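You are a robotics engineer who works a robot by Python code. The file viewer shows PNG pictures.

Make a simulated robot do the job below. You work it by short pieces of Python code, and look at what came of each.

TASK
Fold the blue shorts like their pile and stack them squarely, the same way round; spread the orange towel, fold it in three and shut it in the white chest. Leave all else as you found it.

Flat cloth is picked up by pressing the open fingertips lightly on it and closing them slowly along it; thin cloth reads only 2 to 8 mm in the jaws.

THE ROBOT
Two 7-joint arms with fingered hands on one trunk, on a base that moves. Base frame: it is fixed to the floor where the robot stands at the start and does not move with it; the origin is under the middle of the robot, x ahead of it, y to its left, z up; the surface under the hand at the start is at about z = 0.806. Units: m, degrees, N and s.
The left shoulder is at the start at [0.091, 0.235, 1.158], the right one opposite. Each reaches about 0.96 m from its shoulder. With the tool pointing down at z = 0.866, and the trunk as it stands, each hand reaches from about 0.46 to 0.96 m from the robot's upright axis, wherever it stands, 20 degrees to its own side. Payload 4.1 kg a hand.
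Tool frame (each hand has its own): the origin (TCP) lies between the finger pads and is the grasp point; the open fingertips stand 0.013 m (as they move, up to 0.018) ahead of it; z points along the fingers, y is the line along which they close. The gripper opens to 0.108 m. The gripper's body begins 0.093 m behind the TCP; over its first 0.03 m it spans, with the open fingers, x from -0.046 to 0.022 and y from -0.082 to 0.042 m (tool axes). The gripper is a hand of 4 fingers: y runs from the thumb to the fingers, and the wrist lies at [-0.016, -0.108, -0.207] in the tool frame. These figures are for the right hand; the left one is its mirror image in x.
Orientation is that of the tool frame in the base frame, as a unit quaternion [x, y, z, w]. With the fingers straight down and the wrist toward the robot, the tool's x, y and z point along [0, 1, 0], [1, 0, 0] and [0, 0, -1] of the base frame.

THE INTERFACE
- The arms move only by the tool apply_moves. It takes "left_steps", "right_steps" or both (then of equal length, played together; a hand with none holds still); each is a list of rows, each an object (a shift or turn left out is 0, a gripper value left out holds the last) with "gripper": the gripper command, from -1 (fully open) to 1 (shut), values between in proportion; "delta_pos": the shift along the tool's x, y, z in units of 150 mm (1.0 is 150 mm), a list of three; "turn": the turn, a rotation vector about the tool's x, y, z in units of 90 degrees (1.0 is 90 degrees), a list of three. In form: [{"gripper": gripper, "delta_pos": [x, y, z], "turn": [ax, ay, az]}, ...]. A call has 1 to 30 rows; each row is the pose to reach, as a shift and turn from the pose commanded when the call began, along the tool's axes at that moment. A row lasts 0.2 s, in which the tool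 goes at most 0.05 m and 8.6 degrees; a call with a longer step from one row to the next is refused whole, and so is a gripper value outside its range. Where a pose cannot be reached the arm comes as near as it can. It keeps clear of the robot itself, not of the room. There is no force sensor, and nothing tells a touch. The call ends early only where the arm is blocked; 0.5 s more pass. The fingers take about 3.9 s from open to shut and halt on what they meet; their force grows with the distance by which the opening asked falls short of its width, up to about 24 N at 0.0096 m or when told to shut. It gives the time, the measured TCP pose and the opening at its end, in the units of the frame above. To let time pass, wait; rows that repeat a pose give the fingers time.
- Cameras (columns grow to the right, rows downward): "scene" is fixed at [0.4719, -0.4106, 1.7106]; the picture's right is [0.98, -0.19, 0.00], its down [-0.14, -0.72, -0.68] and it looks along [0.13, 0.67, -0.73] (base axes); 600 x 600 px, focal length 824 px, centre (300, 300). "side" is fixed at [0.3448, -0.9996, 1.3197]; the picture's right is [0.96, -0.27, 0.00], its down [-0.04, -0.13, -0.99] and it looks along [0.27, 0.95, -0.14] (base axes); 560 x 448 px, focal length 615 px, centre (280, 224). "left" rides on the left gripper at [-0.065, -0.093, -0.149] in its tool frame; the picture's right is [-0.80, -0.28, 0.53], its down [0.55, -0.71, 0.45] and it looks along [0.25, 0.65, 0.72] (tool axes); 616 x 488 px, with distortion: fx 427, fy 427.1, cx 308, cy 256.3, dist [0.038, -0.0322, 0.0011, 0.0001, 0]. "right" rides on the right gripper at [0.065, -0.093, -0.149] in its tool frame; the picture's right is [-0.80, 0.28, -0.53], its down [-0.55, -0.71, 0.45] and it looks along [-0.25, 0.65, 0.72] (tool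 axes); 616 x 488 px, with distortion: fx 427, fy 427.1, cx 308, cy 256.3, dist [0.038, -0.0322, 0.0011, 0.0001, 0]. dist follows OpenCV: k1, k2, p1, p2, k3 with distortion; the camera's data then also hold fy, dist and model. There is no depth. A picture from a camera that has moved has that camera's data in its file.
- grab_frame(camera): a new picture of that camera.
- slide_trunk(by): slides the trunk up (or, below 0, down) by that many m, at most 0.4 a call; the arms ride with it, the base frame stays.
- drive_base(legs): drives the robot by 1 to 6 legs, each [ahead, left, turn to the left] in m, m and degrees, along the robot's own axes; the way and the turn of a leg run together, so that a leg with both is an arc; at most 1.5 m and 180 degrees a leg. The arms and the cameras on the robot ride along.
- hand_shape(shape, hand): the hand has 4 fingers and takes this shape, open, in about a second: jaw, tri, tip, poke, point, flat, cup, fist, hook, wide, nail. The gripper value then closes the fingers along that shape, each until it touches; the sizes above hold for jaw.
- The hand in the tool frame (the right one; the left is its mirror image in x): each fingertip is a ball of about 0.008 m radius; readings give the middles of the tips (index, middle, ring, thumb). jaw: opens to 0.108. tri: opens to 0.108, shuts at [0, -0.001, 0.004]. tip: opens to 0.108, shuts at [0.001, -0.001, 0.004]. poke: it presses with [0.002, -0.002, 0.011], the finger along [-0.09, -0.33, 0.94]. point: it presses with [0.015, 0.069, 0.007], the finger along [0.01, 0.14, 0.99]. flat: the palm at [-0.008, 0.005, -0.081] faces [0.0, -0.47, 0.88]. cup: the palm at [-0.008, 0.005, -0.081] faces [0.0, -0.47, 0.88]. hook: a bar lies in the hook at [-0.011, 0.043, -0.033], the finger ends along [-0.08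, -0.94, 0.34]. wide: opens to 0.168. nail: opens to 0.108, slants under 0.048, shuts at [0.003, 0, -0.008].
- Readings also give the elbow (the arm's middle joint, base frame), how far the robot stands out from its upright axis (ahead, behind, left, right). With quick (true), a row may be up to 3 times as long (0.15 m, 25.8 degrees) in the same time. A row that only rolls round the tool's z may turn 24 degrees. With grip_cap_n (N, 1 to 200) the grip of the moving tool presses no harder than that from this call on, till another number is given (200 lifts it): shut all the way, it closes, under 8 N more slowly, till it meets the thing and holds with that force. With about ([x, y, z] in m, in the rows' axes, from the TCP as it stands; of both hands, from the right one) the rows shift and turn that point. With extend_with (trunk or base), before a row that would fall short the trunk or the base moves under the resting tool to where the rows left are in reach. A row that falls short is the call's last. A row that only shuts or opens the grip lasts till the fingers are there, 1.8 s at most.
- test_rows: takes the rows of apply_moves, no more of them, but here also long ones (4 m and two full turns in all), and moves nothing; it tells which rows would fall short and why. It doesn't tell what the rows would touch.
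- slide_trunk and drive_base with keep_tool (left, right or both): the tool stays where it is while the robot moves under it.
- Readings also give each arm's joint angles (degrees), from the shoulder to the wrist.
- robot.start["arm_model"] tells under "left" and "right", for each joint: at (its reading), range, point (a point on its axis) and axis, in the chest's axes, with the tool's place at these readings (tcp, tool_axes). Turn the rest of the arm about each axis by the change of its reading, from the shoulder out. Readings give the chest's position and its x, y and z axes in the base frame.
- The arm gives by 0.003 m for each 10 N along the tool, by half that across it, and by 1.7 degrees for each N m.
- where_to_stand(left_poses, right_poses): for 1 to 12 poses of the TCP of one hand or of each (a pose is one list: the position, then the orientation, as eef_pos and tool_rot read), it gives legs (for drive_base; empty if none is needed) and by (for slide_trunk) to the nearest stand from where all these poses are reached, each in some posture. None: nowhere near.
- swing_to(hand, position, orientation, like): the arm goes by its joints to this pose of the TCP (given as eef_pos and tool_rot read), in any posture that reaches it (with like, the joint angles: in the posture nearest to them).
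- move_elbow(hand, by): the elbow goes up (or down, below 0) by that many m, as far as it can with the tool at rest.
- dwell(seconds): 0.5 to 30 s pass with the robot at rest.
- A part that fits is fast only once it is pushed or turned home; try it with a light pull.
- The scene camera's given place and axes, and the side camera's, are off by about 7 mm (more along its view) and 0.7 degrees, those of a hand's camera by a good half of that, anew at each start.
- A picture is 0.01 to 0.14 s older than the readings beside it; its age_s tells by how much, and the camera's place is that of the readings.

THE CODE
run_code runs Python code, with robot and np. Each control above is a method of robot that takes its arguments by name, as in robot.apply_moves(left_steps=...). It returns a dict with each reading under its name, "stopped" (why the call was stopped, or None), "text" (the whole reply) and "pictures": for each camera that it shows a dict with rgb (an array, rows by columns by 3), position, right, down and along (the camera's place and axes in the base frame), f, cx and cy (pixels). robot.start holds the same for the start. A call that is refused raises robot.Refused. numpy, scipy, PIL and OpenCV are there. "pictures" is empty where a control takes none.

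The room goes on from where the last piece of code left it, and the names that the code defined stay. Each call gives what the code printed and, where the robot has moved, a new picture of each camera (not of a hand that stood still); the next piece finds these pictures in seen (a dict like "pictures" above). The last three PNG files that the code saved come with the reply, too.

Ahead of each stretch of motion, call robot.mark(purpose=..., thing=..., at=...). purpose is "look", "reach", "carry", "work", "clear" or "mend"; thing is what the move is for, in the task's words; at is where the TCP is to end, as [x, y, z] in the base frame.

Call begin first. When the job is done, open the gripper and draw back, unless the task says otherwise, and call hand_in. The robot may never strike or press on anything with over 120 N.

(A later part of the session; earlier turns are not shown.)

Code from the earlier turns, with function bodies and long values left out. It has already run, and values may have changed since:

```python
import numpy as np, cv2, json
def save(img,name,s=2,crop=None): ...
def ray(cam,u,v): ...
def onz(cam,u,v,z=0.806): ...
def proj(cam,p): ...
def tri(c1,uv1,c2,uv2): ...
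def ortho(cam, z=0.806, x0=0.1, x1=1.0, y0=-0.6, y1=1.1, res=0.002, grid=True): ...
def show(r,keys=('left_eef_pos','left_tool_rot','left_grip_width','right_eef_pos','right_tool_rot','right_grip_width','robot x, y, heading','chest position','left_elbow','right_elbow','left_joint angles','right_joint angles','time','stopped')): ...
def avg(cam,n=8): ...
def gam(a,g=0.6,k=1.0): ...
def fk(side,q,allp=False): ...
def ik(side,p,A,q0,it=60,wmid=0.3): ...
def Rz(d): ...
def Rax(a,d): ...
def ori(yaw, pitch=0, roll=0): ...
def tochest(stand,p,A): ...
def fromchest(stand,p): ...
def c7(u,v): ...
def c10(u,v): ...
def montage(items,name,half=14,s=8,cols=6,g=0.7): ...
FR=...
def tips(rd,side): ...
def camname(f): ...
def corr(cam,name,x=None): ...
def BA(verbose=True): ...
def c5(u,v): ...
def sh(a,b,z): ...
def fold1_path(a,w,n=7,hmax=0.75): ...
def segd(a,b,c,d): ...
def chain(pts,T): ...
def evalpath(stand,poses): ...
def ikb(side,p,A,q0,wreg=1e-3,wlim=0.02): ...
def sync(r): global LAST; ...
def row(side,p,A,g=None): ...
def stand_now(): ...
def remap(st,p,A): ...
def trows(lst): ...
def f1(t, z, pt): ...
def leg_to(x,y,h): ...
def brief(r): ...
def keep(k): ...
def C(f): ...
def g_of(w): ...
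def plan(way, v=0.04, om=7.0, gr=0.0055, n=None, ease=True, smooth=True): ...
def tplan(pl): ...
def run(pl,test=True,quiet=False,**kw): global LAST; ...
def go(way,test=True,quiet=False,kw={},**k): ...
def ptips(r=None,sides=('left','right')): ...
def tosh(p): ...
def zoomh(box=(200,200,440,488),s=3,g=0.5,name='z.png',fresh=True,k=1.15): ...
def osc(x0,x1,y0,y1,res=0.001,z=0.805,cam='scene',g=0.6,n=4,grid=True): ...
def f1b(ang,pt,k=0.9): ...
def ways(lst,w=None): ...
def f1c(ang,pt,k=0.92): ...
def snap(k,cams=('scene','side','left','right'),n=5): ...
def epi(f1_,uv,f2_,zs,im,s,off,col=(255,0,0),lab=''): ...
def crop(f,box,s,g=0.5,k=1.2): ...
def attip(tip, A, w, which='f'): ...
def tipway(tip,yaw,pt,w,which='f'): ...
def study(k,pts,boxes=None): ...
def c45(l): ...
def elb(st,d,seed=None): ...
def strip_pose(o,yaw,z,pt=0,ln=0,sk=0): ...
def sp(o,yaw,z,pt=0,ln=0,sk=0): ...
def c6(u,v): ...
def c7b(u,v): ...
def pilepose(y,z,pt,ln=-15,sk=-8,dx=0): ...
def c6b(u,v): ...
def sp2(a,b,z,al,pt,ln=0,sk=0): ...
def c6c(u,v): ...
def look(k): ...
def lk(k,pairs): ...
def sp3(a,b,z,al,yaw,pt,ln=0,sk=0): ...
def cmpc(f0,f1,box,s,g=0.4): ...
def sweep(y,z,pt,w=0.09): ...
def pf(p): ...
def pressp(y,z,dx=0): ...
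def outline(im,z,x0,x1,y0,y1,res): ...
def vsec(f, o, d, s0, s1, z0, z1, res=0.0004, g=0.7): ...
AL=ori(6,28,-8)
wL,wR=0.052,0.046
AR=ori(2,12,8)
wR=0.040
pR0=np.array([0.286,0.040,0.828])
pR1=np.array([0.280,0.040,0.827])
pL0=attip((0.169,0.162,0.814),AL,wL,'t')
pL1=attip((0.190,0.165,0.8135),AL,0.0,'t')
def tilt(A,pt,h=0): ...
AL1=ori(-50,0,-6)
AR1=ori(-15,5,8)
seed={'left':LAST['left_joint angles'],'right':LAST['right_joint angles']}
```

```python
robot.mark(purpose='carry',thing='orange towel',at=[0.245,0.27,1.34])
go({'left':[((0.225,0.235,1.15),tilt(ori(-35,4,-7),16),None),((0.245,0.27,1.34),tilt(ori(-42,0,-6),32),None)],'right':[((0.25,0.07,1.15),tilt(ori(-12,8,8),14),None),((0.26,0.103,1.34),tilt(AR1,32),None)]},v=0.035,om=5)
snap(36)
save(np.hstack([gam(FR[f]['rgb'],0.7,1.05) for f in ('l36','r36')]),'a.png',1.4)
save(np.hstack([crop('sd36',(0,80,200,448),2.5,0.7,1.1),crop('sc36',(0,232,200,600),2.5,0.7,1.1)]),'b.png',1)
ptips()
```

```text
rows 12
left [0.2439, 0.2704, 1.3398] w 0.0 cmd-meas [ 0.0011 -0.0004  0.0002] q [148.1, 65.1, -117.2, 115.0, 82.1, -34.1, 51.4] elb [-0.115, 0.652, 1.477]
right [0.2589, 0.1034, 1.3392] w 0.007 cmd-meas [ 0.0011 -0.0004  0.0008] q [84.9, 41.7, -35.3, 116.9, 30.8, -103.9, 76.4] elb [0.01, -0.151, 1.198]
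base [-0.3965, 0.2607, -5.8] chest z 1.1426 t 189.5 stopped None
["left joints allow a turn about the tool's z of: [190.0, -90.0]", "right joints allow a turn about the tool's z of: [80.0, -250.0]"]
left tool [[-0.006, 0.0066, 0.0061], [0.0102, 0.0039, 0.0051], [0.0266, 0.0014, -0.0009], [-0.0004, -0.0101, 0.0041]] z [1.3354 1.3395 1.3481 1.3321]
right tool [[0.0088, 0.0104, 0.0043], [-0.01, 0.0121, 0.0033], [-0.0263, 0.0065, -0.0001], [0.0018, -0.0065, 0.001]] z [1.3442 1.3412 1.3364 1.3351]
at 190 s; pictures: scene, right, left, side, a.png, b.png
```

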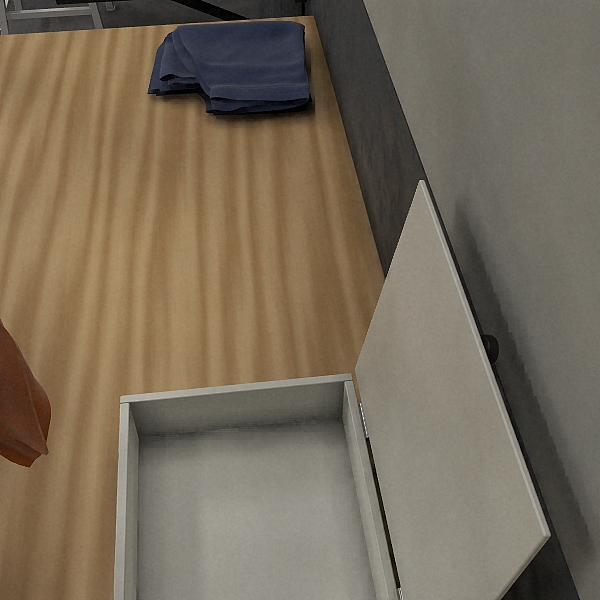

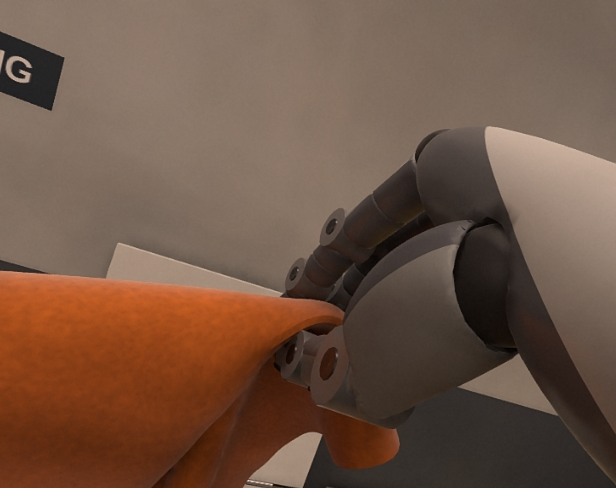

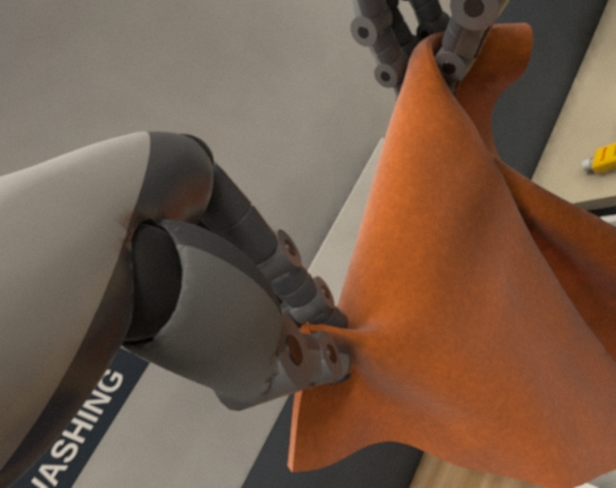

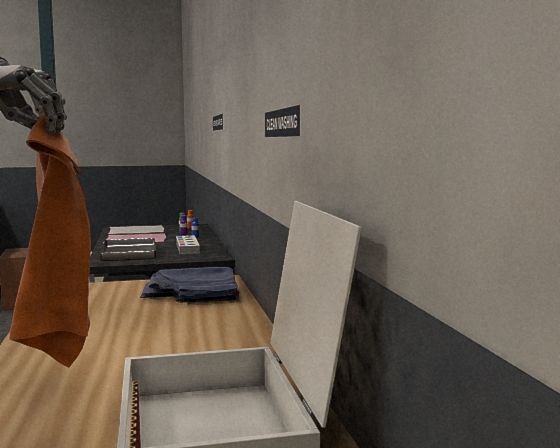

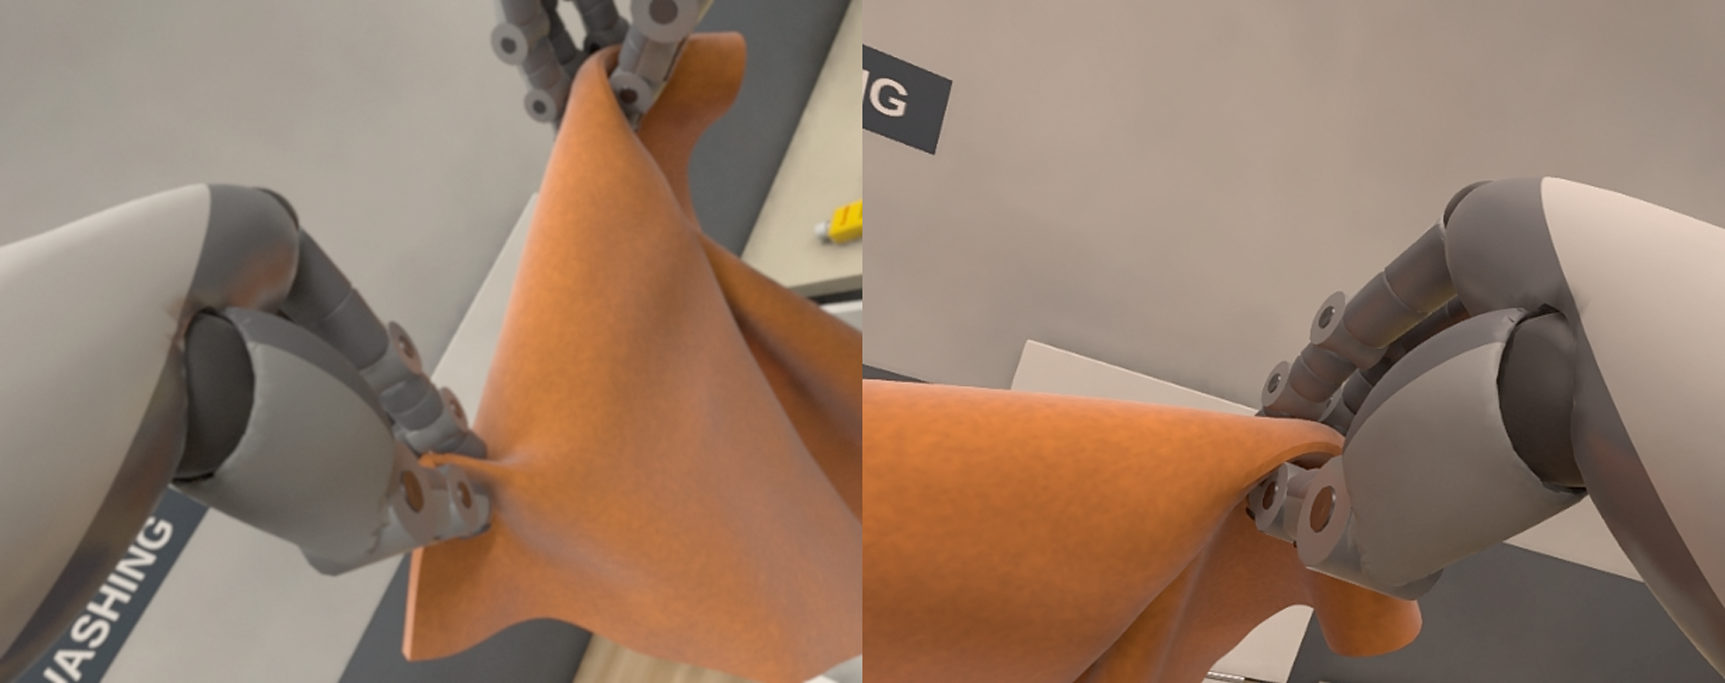

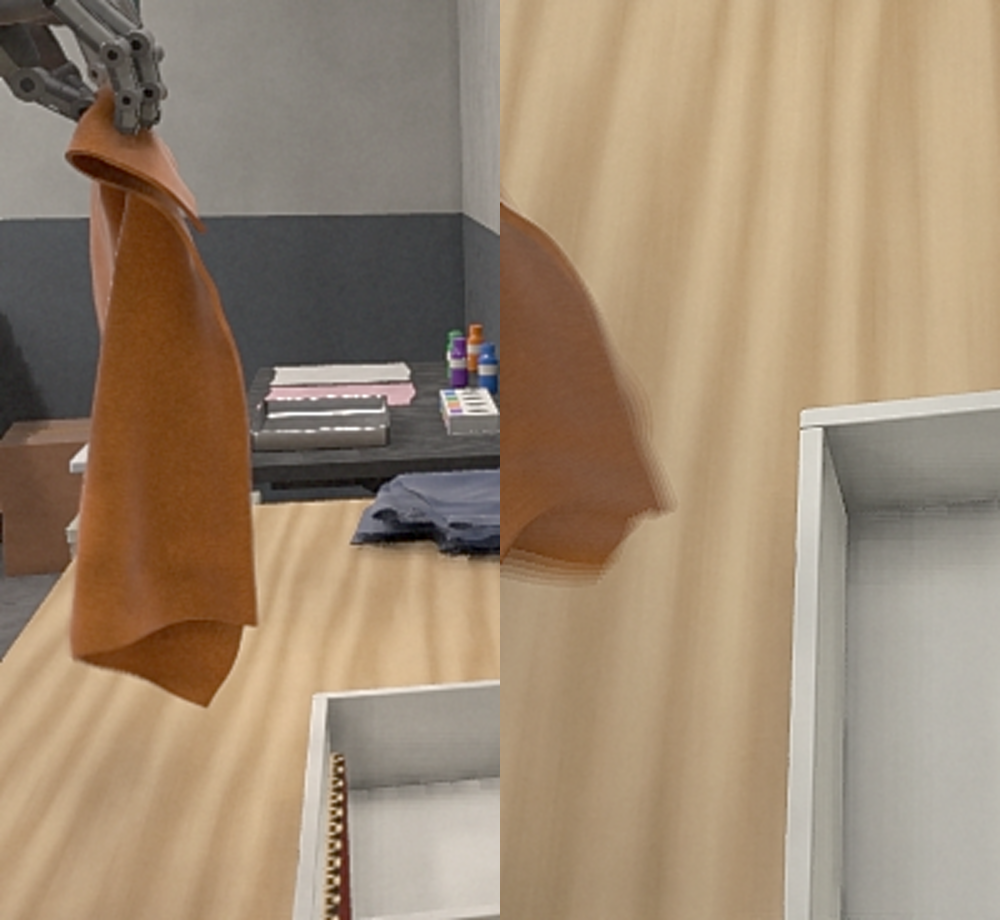

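```python
import time
snap(37,n=1)
save(np.hstack([crop('sd37',(0,280,130,400),7,0.6,1.2),crop('sc37',(0,370,130,490),7,0.6,1.2)]),'b.png',1)
save(np.hstack([gam(FR[f]['rgb'],0.7,1.05) for f in ('l37','r37')]),'a.png',1.4)
```

```text
at 194 s; pictures: b.png, a.png
```

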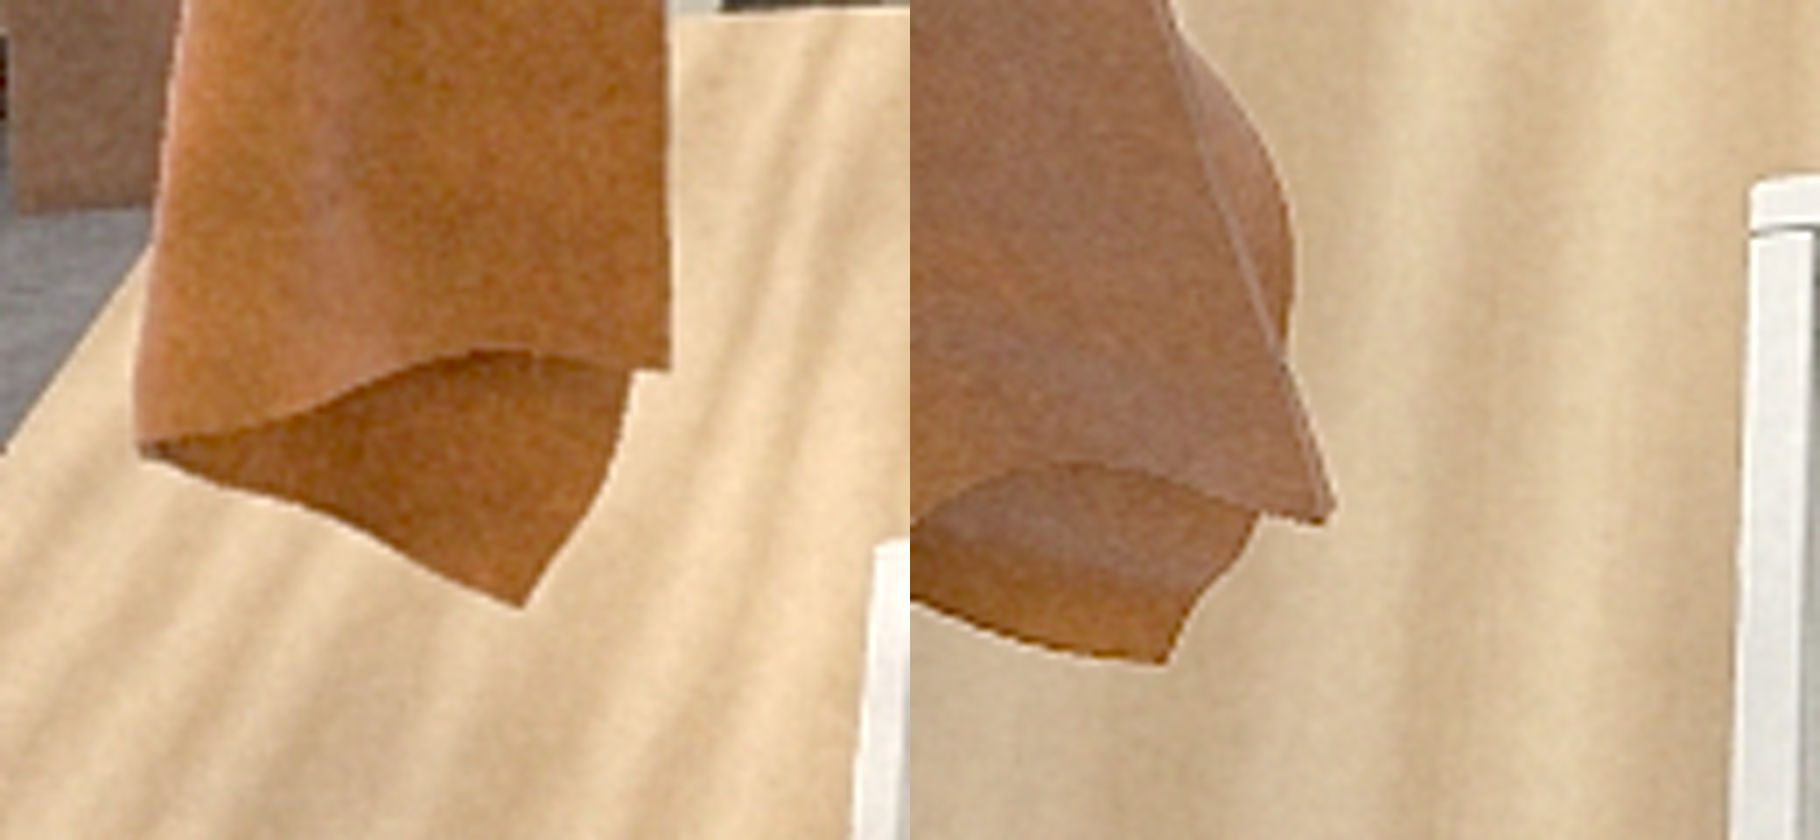

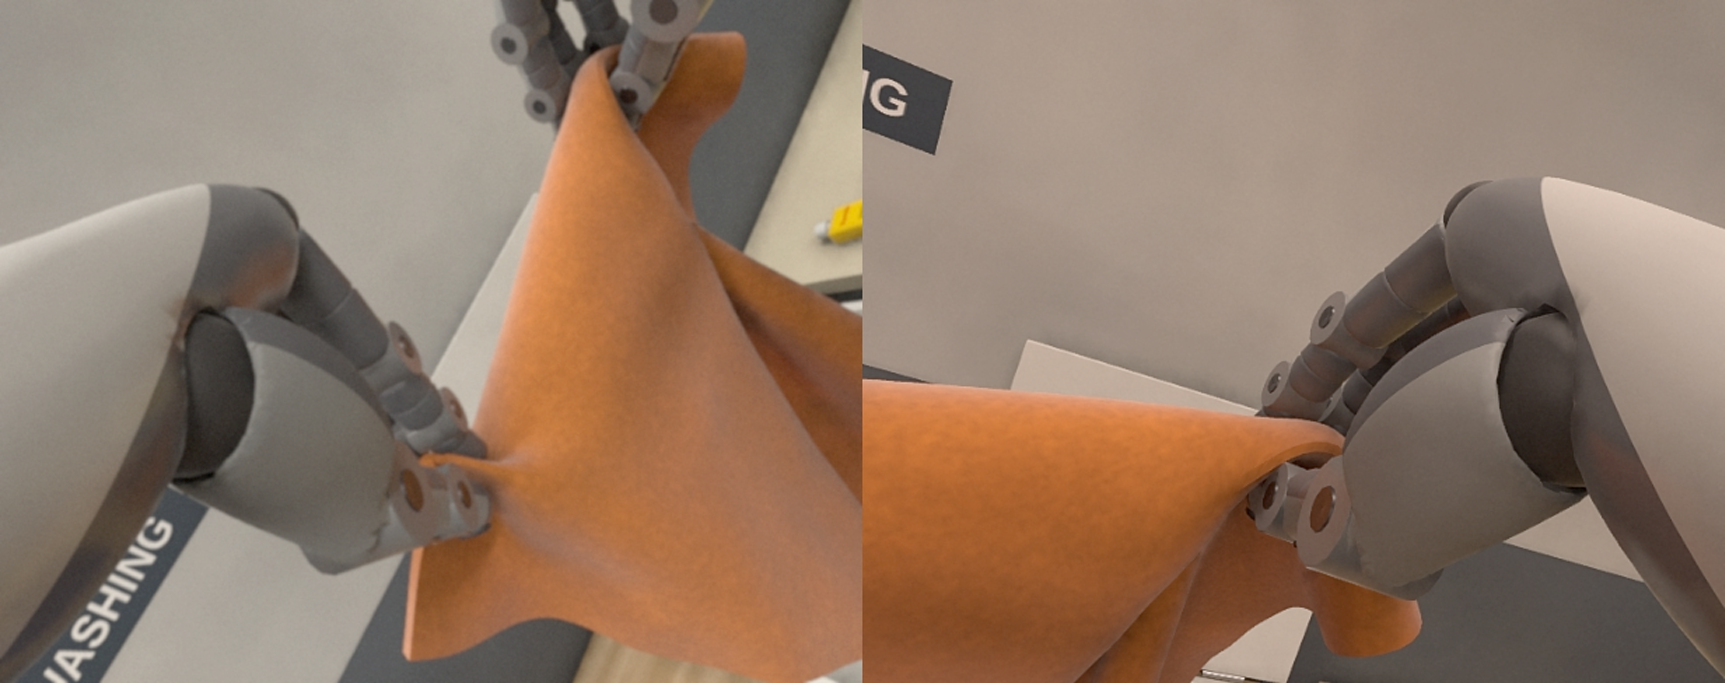

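```python
print('right bottom',tri(C('sd37'),(670/7,280+372/7),C('sc37'),((1330-910)/7,370+522/7)))
print('left bottom',tri(C('sd37'),(523/7,280+607/7),C('sc37'),((1168-910)/7,370+664/7)))
print('wave top',tri(C('sd37'),(490/7,280+350/7),C('sc37'),((1080-910)/7,370+462/7)))
for y in (0.1,0.15,0.2,0.25):
    o=np.array(C('sd37')['position']); d=ray(C('sd37'),140/7,280+450/7); print('apex',(o+d*(y-o[1])/d[1]).round(3))
save(np.hstack([vsec('sd37',(0,0.1),0,0.1,0.4,0.8,1.45,0.0007),vsec('l37',(0.25,0),90,-0.05,0.4,0.8,1.45,0.0007)[:,::-1]]),'a.png',1.2)
```

```text
right bottom (array([0.3144, 0.1092, 0.9797]), np.float64(0.001979530674209046))
left bottom (array([0.2748, 0.1332, 0.9137]), np.float64(0.002356021998449466))
wave top (array([0.2744, 0.1251, 0.9837]), np.float64(0.005130544012145306))
apex [0.192 0.1   0.974]
apex [0.185 0.15  0.959]
apex [0.179 0.2   0.943]
apex [0.172 0.25  0.927]
at 194 s; pictures: a.png
```

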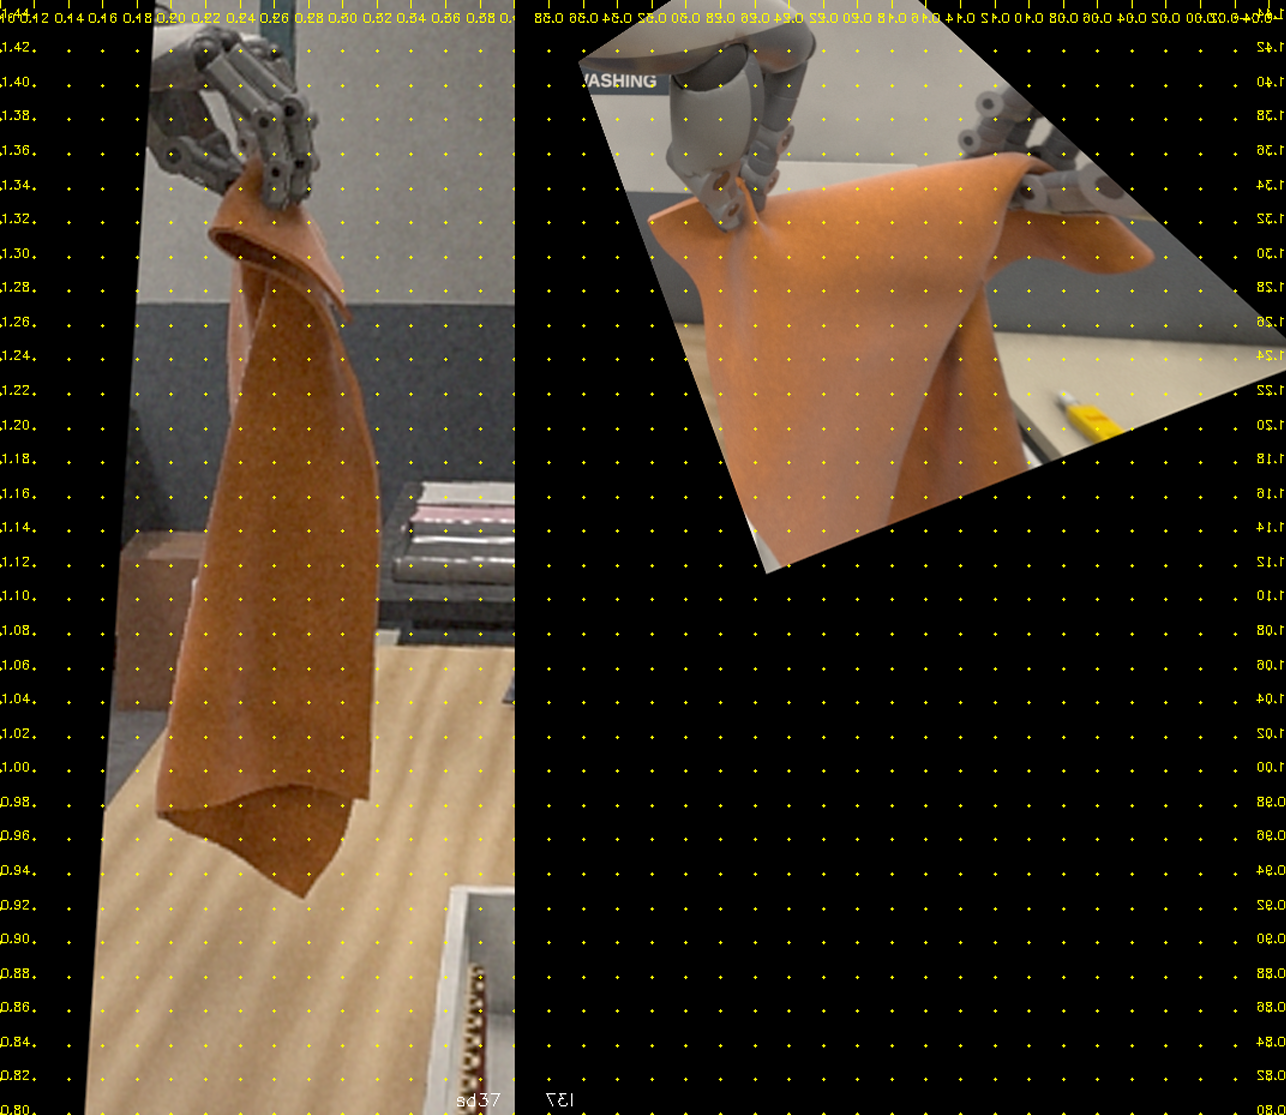

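```python
def Aright(theta,pitch,beta=37,h=-3.7):
    t=np.radians(theta); b=np.radians(beta)
    x=np.array([np.sin(b)*np.cos(t),np.cos(b),np.sin(b)*np.sin(t)])
    z=np.array([0,0,-1.]); z=z-x*(z@x); z/=np.linalg.norm(z)
    A=np.stack([x,np.cross(z,x),z],1)
    A=Rax(x,-pitch)@A
    return Rz(h)@A
A=Aright(90,20); print(A.round(2), ori(-3.7,20,37).round(2))
robot.mark(purpose='work',thing='orange towel',at=[0.245,0.11,1.28])
go({'left':[((0.25,0.272,1.345),tilt(ori(-52,0,-4),26),None)],'right':[((0.245,0.115,1.277),Aright(90,20),None)]},v=0.02,om=5)
time.sleep(2.0)
snap(38,n=1)
save(np.hstack([vsec('sd38',(0,0.1),0,0.1,0.4,0.8,1.45,0.0007),vsec('l38',(0.25,0),90,-0.05,0.4,0.8,1.45,0.0007)[:,::-1],vsec('sc38',(0.25,0),90,-0.05,0.4,0.8,1.45,0.0007)[:,::-1]]),'a.png',1.1)
```

```text
[[ 0.05  0.92  0.38]
 [ 0.8  -0.27  0.54]
 [ 0.6   0.27 -0.75]] [[ 0.05  0.92  0.38]
 [ 0.8  -0.27  0.54]
 [ 0.6   0.27 -0.75]]
rows 8
left [0.2491, 0.2721, 1.3448] w 0.0 cmd-meas [ 0.0009 -0.0001  0.0002] q [144.8, 63.5, -109.9, 105.9, 106.2, -39.2, 22.5] elb [-0.101, 0.641, 1.473]
right [0.2443, 0.1148, 1.2762] w 0.0072 cmd-meas [0.0007 0.0002 0.0008] q [71.4, 38.9, -19.4, 120.5, 47.1, -97.6, 84.3] elb [0.001, -0.165, 1.112]
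base [-0.3966, 0.2607, -5.8] chest z 1.142 t 196.2 stopped None
["left joints allow a turn about the tool's z of: [110.0, -180.0]", "right joints allow a turn about the tool's z of: [90.0, -240.0]"]
at 198 s; pictures: scene, right, left, side, a.png
```

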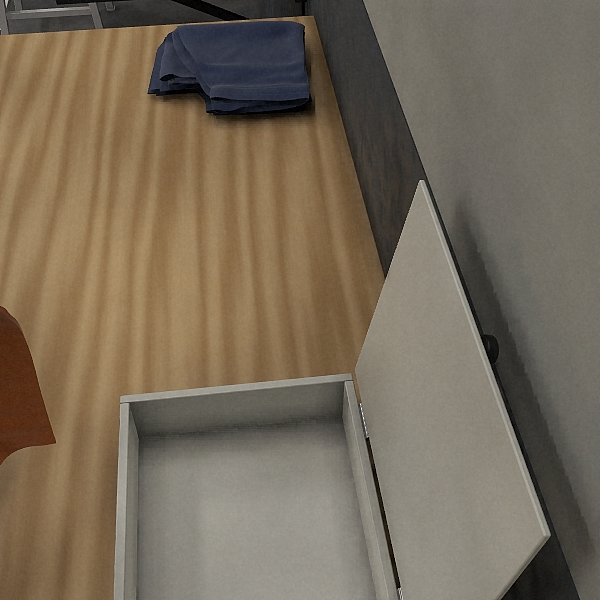

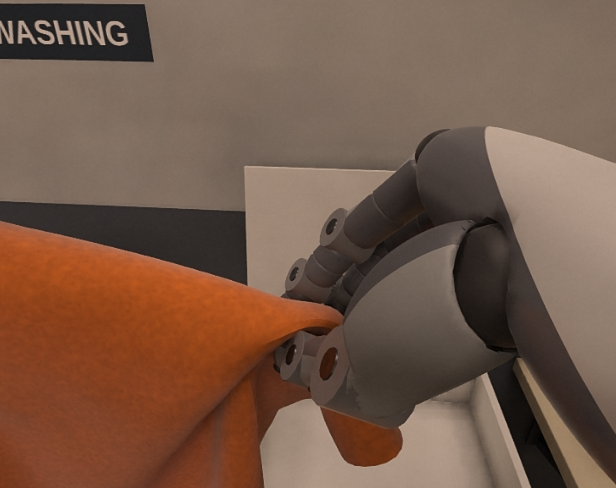

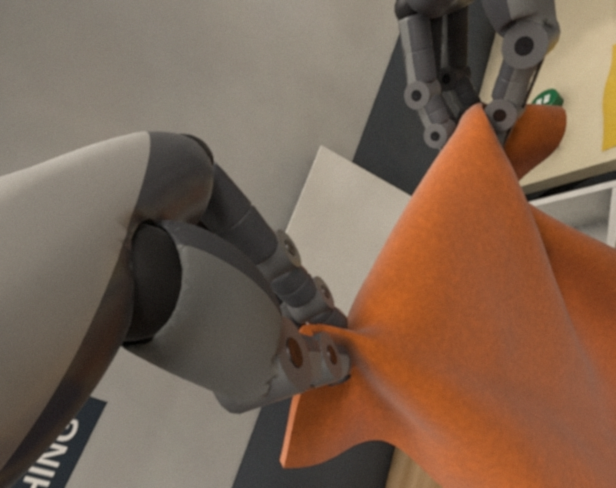

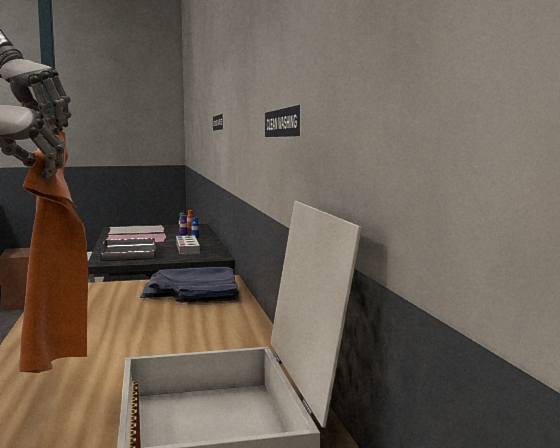

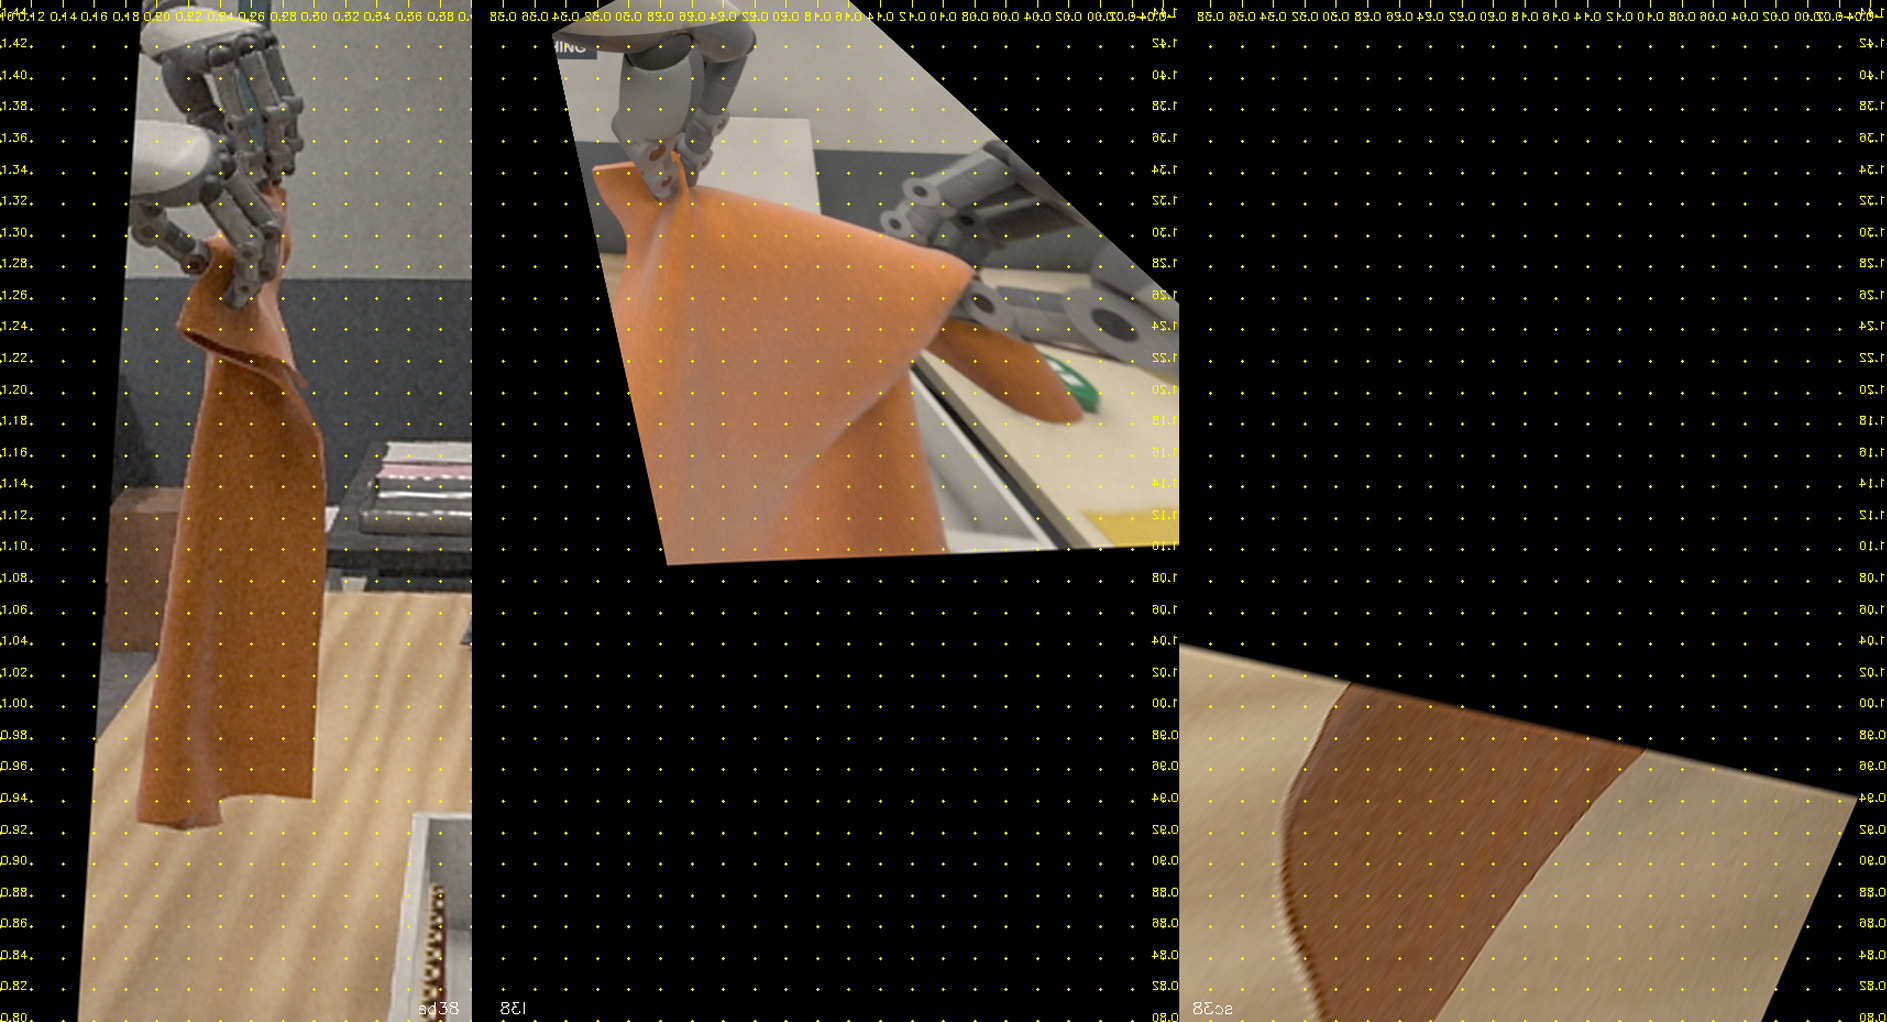

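```python
snap(39,n=1)
save(np.hstack([crop('sd39',(0,280,130,400),7,0.6,1.2),crop('sc39',(0,360,130,480),7,0.6,1.2)]),'b.png',1)
print('right bottom',tri(C('sd39'),(87,356),C('sc39'),(55,443)))
ims=[gam(ortho(C(f),z,0.14,0.36,0.04,0.36,0.0005),0.6,1.1) for f,z in (('sc39',0.922),('sd39',0.922))]
save(np.hstack(ims),'a.png',1.3)
```

```text
right bottom (array([0.2965, 0.151 , 0.9251]), np.float64(0.0013398184578709686))
at 199 s; pictures: b.png, a.png
```

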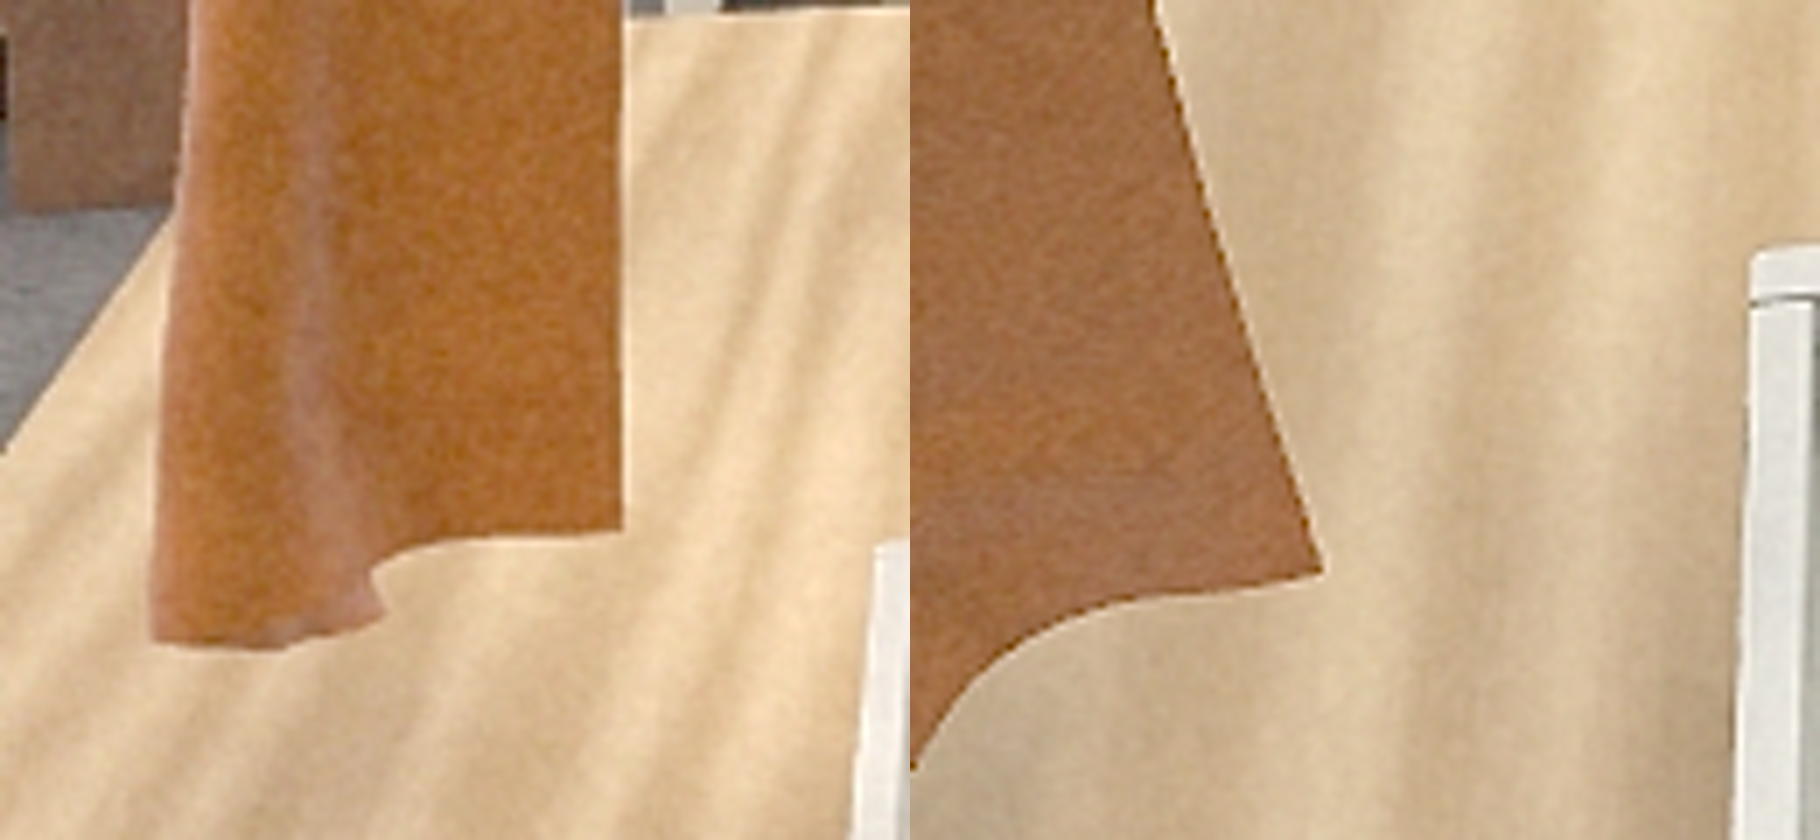

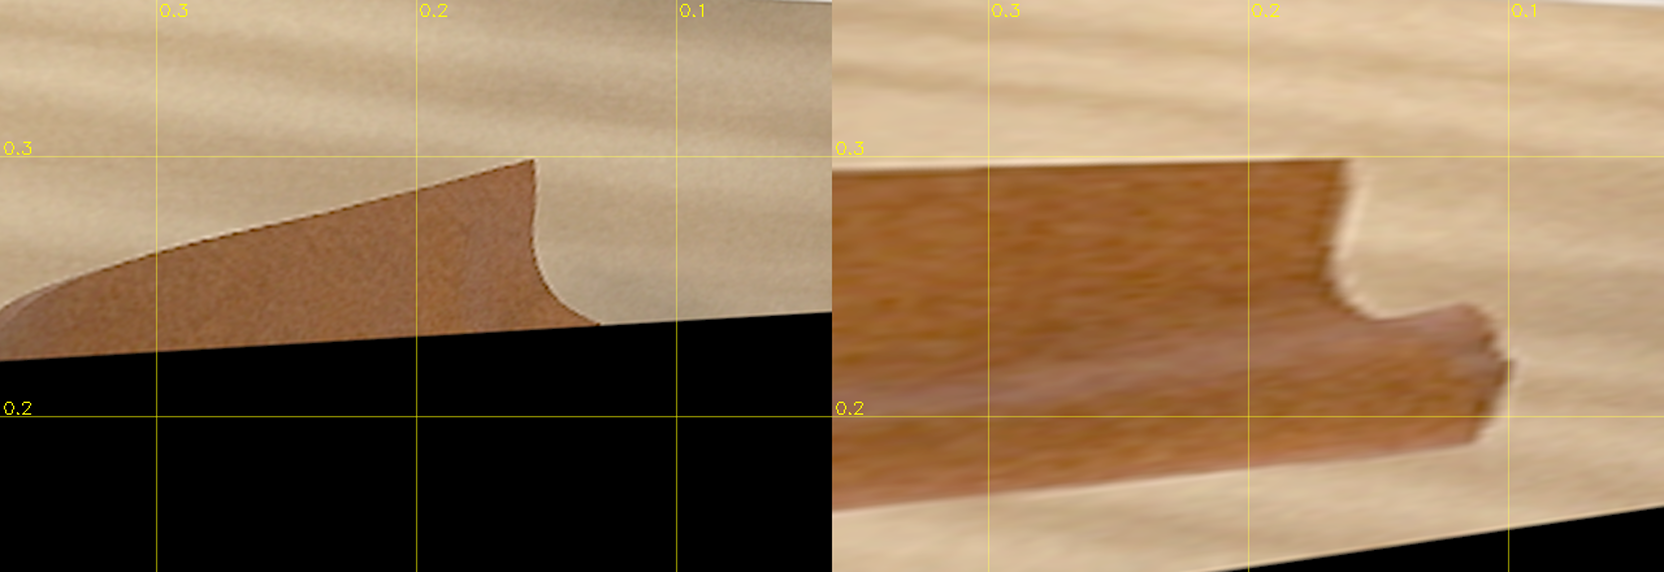

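```python
seed={'left':LAST['left_joint angles'],'right':LAST['right_joint angles']}
for bx in (-0.28,-0.24):
  st=(bx,0.58,-3.7,0); print(st)
  L=[]
  for x,z,pt in ((0.45,1.33,26),(0.69,1.28,35),(0.58,1.13,25),(0.42,0.97,12),(0.25,0.825,0)):
        d={'left':(np.array([x+0.008,0.665,z]),tilt(ori(-45,0,-4),pt)),'right':(np.array([x-0.008,0.43,z]),tilt(ori(0,0,25),pt))}
        print('  ',z,elb(st,d,seed)); L.append((st,d))
  print(trows(L))
  for yaw,pt,rl in ((0,0,70),(0,10,85),(-40,0,70),(40,0,70)):
        d={'right':(np.array([0.42,0.56,1.10]),ori(yaw,pt,rl))}
        print('  regrasp',yaw,rl,elb(st,d,seed))
```

```text
(-0.28, 0.58, -3.7, 0)
   1.33 [('l', 0.0, 39, [131, 64, -102, 93, 104, -41, 15], [0.06, 0.98, 1.42]), ('r', 0.0, 33, [80, 44, -26, 102, 53, -82, 60], [0.14, 0.16, 1.18])]
   1.28 [('l', 0.016, 19, [106, 27, -57, 21, 91, -48, -35], [0.19, 0.78, 1.29]), ('r', 0.0, 35, [94, 25, -34, 37, 58, -42, 23], [0.18, 0.3, 1.22])]
   1.13 [('l', 0.0, 40, [110, 51, -106, 80, 97, -23, 11], [0.15, 0.93, 1.33]), ('r', 0.0, 55, [67, 34, -32, 84, 42, -59, 49], [0.14, 0.19, 1.07])]
   0.97 [('l', 0.0, 31, [94, 63, -101, 112, 57, -30, 49], [0.13, 1.03, 1.25]), ('r', 0.0, 28, [44, 40, -34, 115, 37, -71, 64], [0.05, 0.12, 0.96])]
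   0.825 [('l', 0.0, 13, [72, 65, -99, 131, 32, -39, 68], [0.11, 1.07, 1.15]), ('r', 0.0, 9, [21, 43, -40, 134, 27, -75, 71], [-0.08, 0.09, 0.88])]
left hand would fall short: row 2 (row 2: the arm is stretched; short by 0.031 m and 1.0 degrees; another posture of the arm reaches the last pose; with extend_with the robot looks for a place from which the rows are in reach)
  regrasp 0 70 [('r', 0.0, 35, [47, 20, -16, 108, 52, -65, 76], [0.09, 0.24, 0.92])]
  regrasp 0 85 [('r', 0.0, 31, [38, 11, -15, 113, 37, -54, 85], [0.05, 0.28, 0.86])]
  regrasp -40 70 [('r', 0.0, 28, [46, 12, -34, 116, -4, -81, 117], [0.09, 0.29, 0.9])]
  regrasp 40 70 [('r', 0.0, 26, [64, 16, -4, 69, 95, -88, 29], [0.15, 0.28, 1.02])]
(-0.24, 0.58, -3.7, 0)
   1.33 [('l', 0.0, 36, [133, 68, -103, 102, 101, -41, 21], [0.08, 1.0, 1.43]), ('r', 0.0, 30, [79, 48, -25, 110, 56, -84, 65], [0.16, 0.13, 1.18])]
   1.28 [('l', 0.0, 42, [110, 39, -87, 45, 110, -39, -20], [0.22, 0.85, 1.33]), ('r', 0.0, 52, [85, 30, -32, 59, 48, -50, 36], [0.21, 0.25, 1.18])]
   1.13 [('l', 0.0, 39, [111, 57, -107, 91, 82, -23, 26], [0.18, 0.97, 1.33]), ('r', 0.0, 49, [63, 36, -31, 95, 40, -63, 54], [0.17, 0.17, 1.05])]
   0.97 [('l', 0.0, 24, [92, 67, -99, 120, 50, -33, 55], [0.16, 1.05, 1.25]), ('r', 0.0, 20, [41, 42, -33, 123, 35, -74, 67], [0.07, 0.11, 0.95])]
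   0.825 [('l', 0.0, 7, [73, 67, -104, 136, 24, -42, 75], [0.15, 1.07, 1.16]), ('r', 0.0, 3, [16, 43, -39, 140, 24, -77, 71], [-0.07, 0.09, 0.87])]
every row is in reach
  regrasp 0 70 [('r', 0.0, 27, [44, 20, -17, 117, 50, -67, 81], [0.11, 0.23, 0.91])]
  regrasp 0 85 [('r', 0.0, 23, [34, 11, -17, 120, 34, -57, 88], [0.07, 0.28, 0.85])]
  regrasp -40 70 [('r', 0.0, 21, [44, 12, -35, 123, -6, -87, 117], [0.12, 0.29, 0.89])]
  regrasp 40 70 [('r', 0.0, 28, [58, 17, -5, 82, 96, -87, 36], [0.18, 0.27, 0.98])]
at 199 s; pictures: scene, side
```

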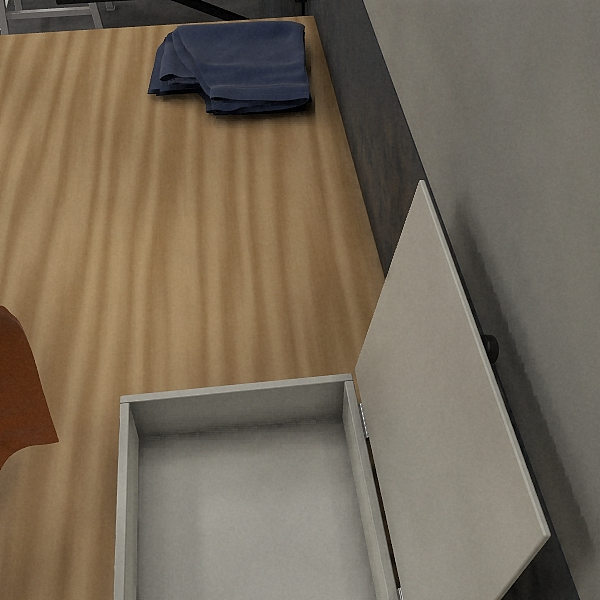

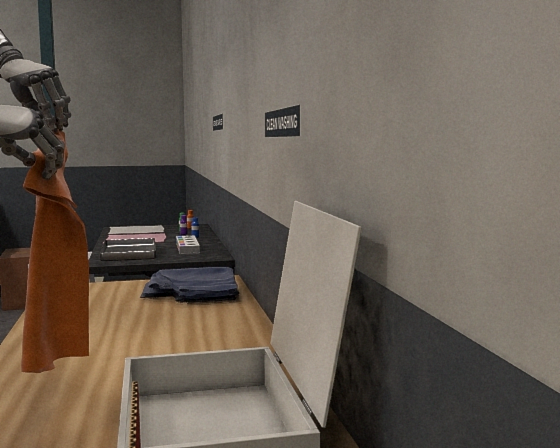

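```python
robot.mark(purpose='carry',thing='orange towel',at=[0.39,0.61,1.44])
R=robot.slide_trunk(by=0.10); sync(R)
R=robot.drive_base(legs=[leg_to(-0.25,0.58,-3.7)]); sync(R); brief(R)
time.sleep(1.0)
snap(40,n=1)
```

```text
left [0.4005, 0.6205, 1.4445] w 0.0 cmd-meas [0. 0. 0.] q [145.1, 63.4, -110.5, 106.1, 106.3, -38.8, 22.6] elb [0.04, 0.98, 1.575]
right [0.3992, 0.4632, 1.3763] w 0.0073 cmd-meas [0. 0. 0.] q [71.3, 39.0, -19.5, 120.7, 47.2, -97.6, 84.5] elb [0.164, 0.176, 1.213]
base [-0.2469, 0.5958, -4.2] chest z 1.2427 t 203.4 stopped None
at 205 s; pictures: scene, right, left, side
```

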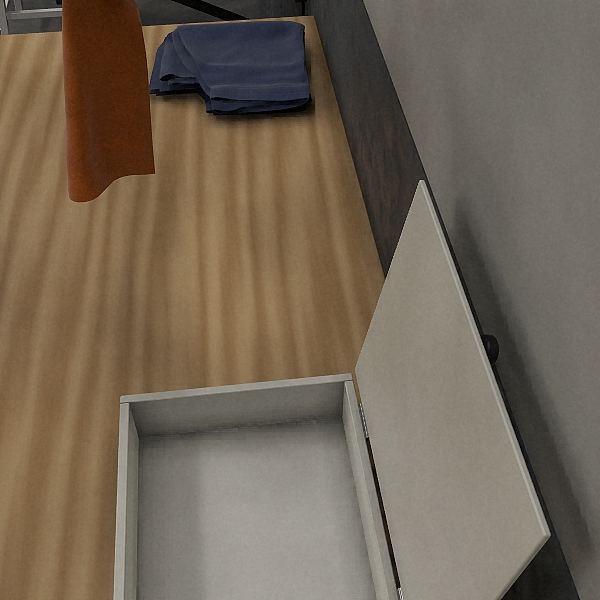

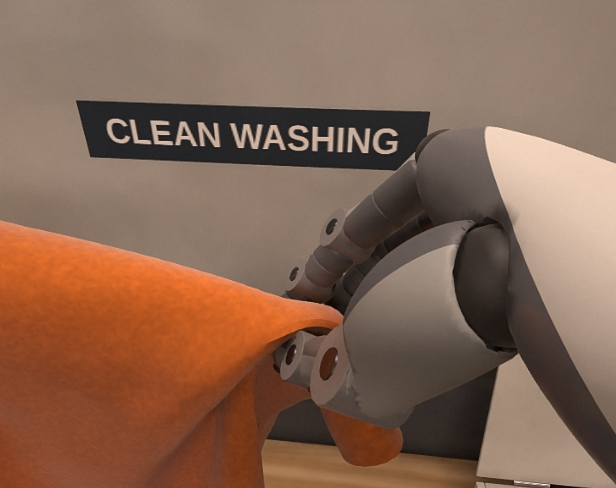

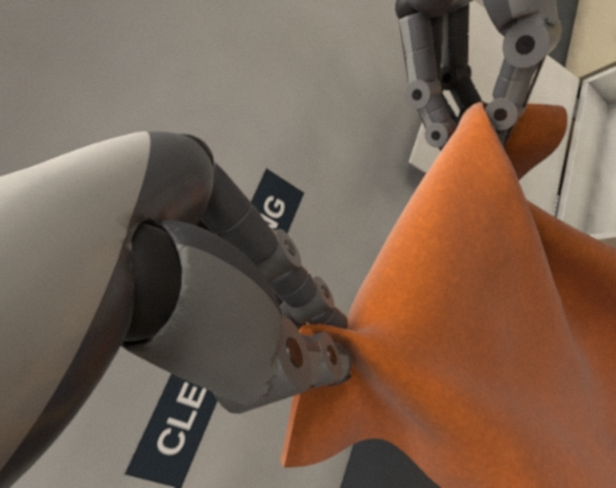

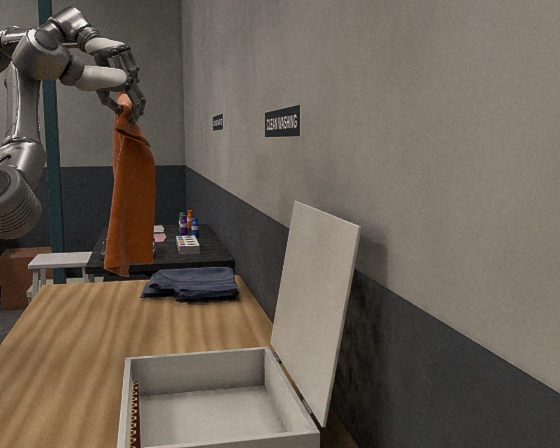

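```python
robot.mark(purpose='work',thing='orange towel',at=[0.42,0.50,1.21])
go({'left':[((0.415,0.595,1.385),tilt(ori(-50,0,0),26),None),((0.42,0.575,1.36),tilt(ori(-48,0,4),26),None)],
    'right':[((0.412,0.48,1.275),ori(-4,14,48),None),((0.42,0.505,1.215),ori(-4,8,58),None)]},v=0.03,om=5,quiet=True)
robot.mark(purpose='reach',thing='orange towel',at=[0.42,0.45,1.14])
go({'right':[(None,None,0.03),((0.418,0.475,1.22),ori(-4,8,60),0.055),((0.41,0.43,1.16),ori(-4,5,66),0.06)]},v=0.02,om=5,gr=0.006)
time.sleep(2.0)
snap(41,n=1)
save(np.hstack([gam(FR[f]['rgb'],0.7,1.05) for f in ('l41','r41')]),'a.png',1.4)
save(np.hstack([crop('sd41',(60,60,220,380),3,0.7,1.1),crop('sc41',(0,0,240,320),3,0.7,1.1)]),'b.png',1)
```

```text
rows 15
left [0.4197, 0.575, 1.3605] w 0.0 cmd-meas [ 0.0003 -0.     -0.0005] q [141.0, 56.7, -118.5, 114.7, 68.6, -33.1, 56.9] elb [0.074, 0.943, 1.569]
right [0.4102, 0.4299, 1.1596] w 0.0587 cmd-meas [-0.0002  0.0001  0.0004] q [33.5, 31.8, -8.9, 121.0, 54.2, -65.4, 74.8] elb [0.034, 0.161, 0.9929]
base [-0.2469, 0.5957, -4.2] chest z 1.2423 t 211.4 stopped None
["right joints allow a turn about the tool's z of: [110.0, -220.0]"]
at 214 s; pictures: scene, right, left, side, a.png, b.png
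```

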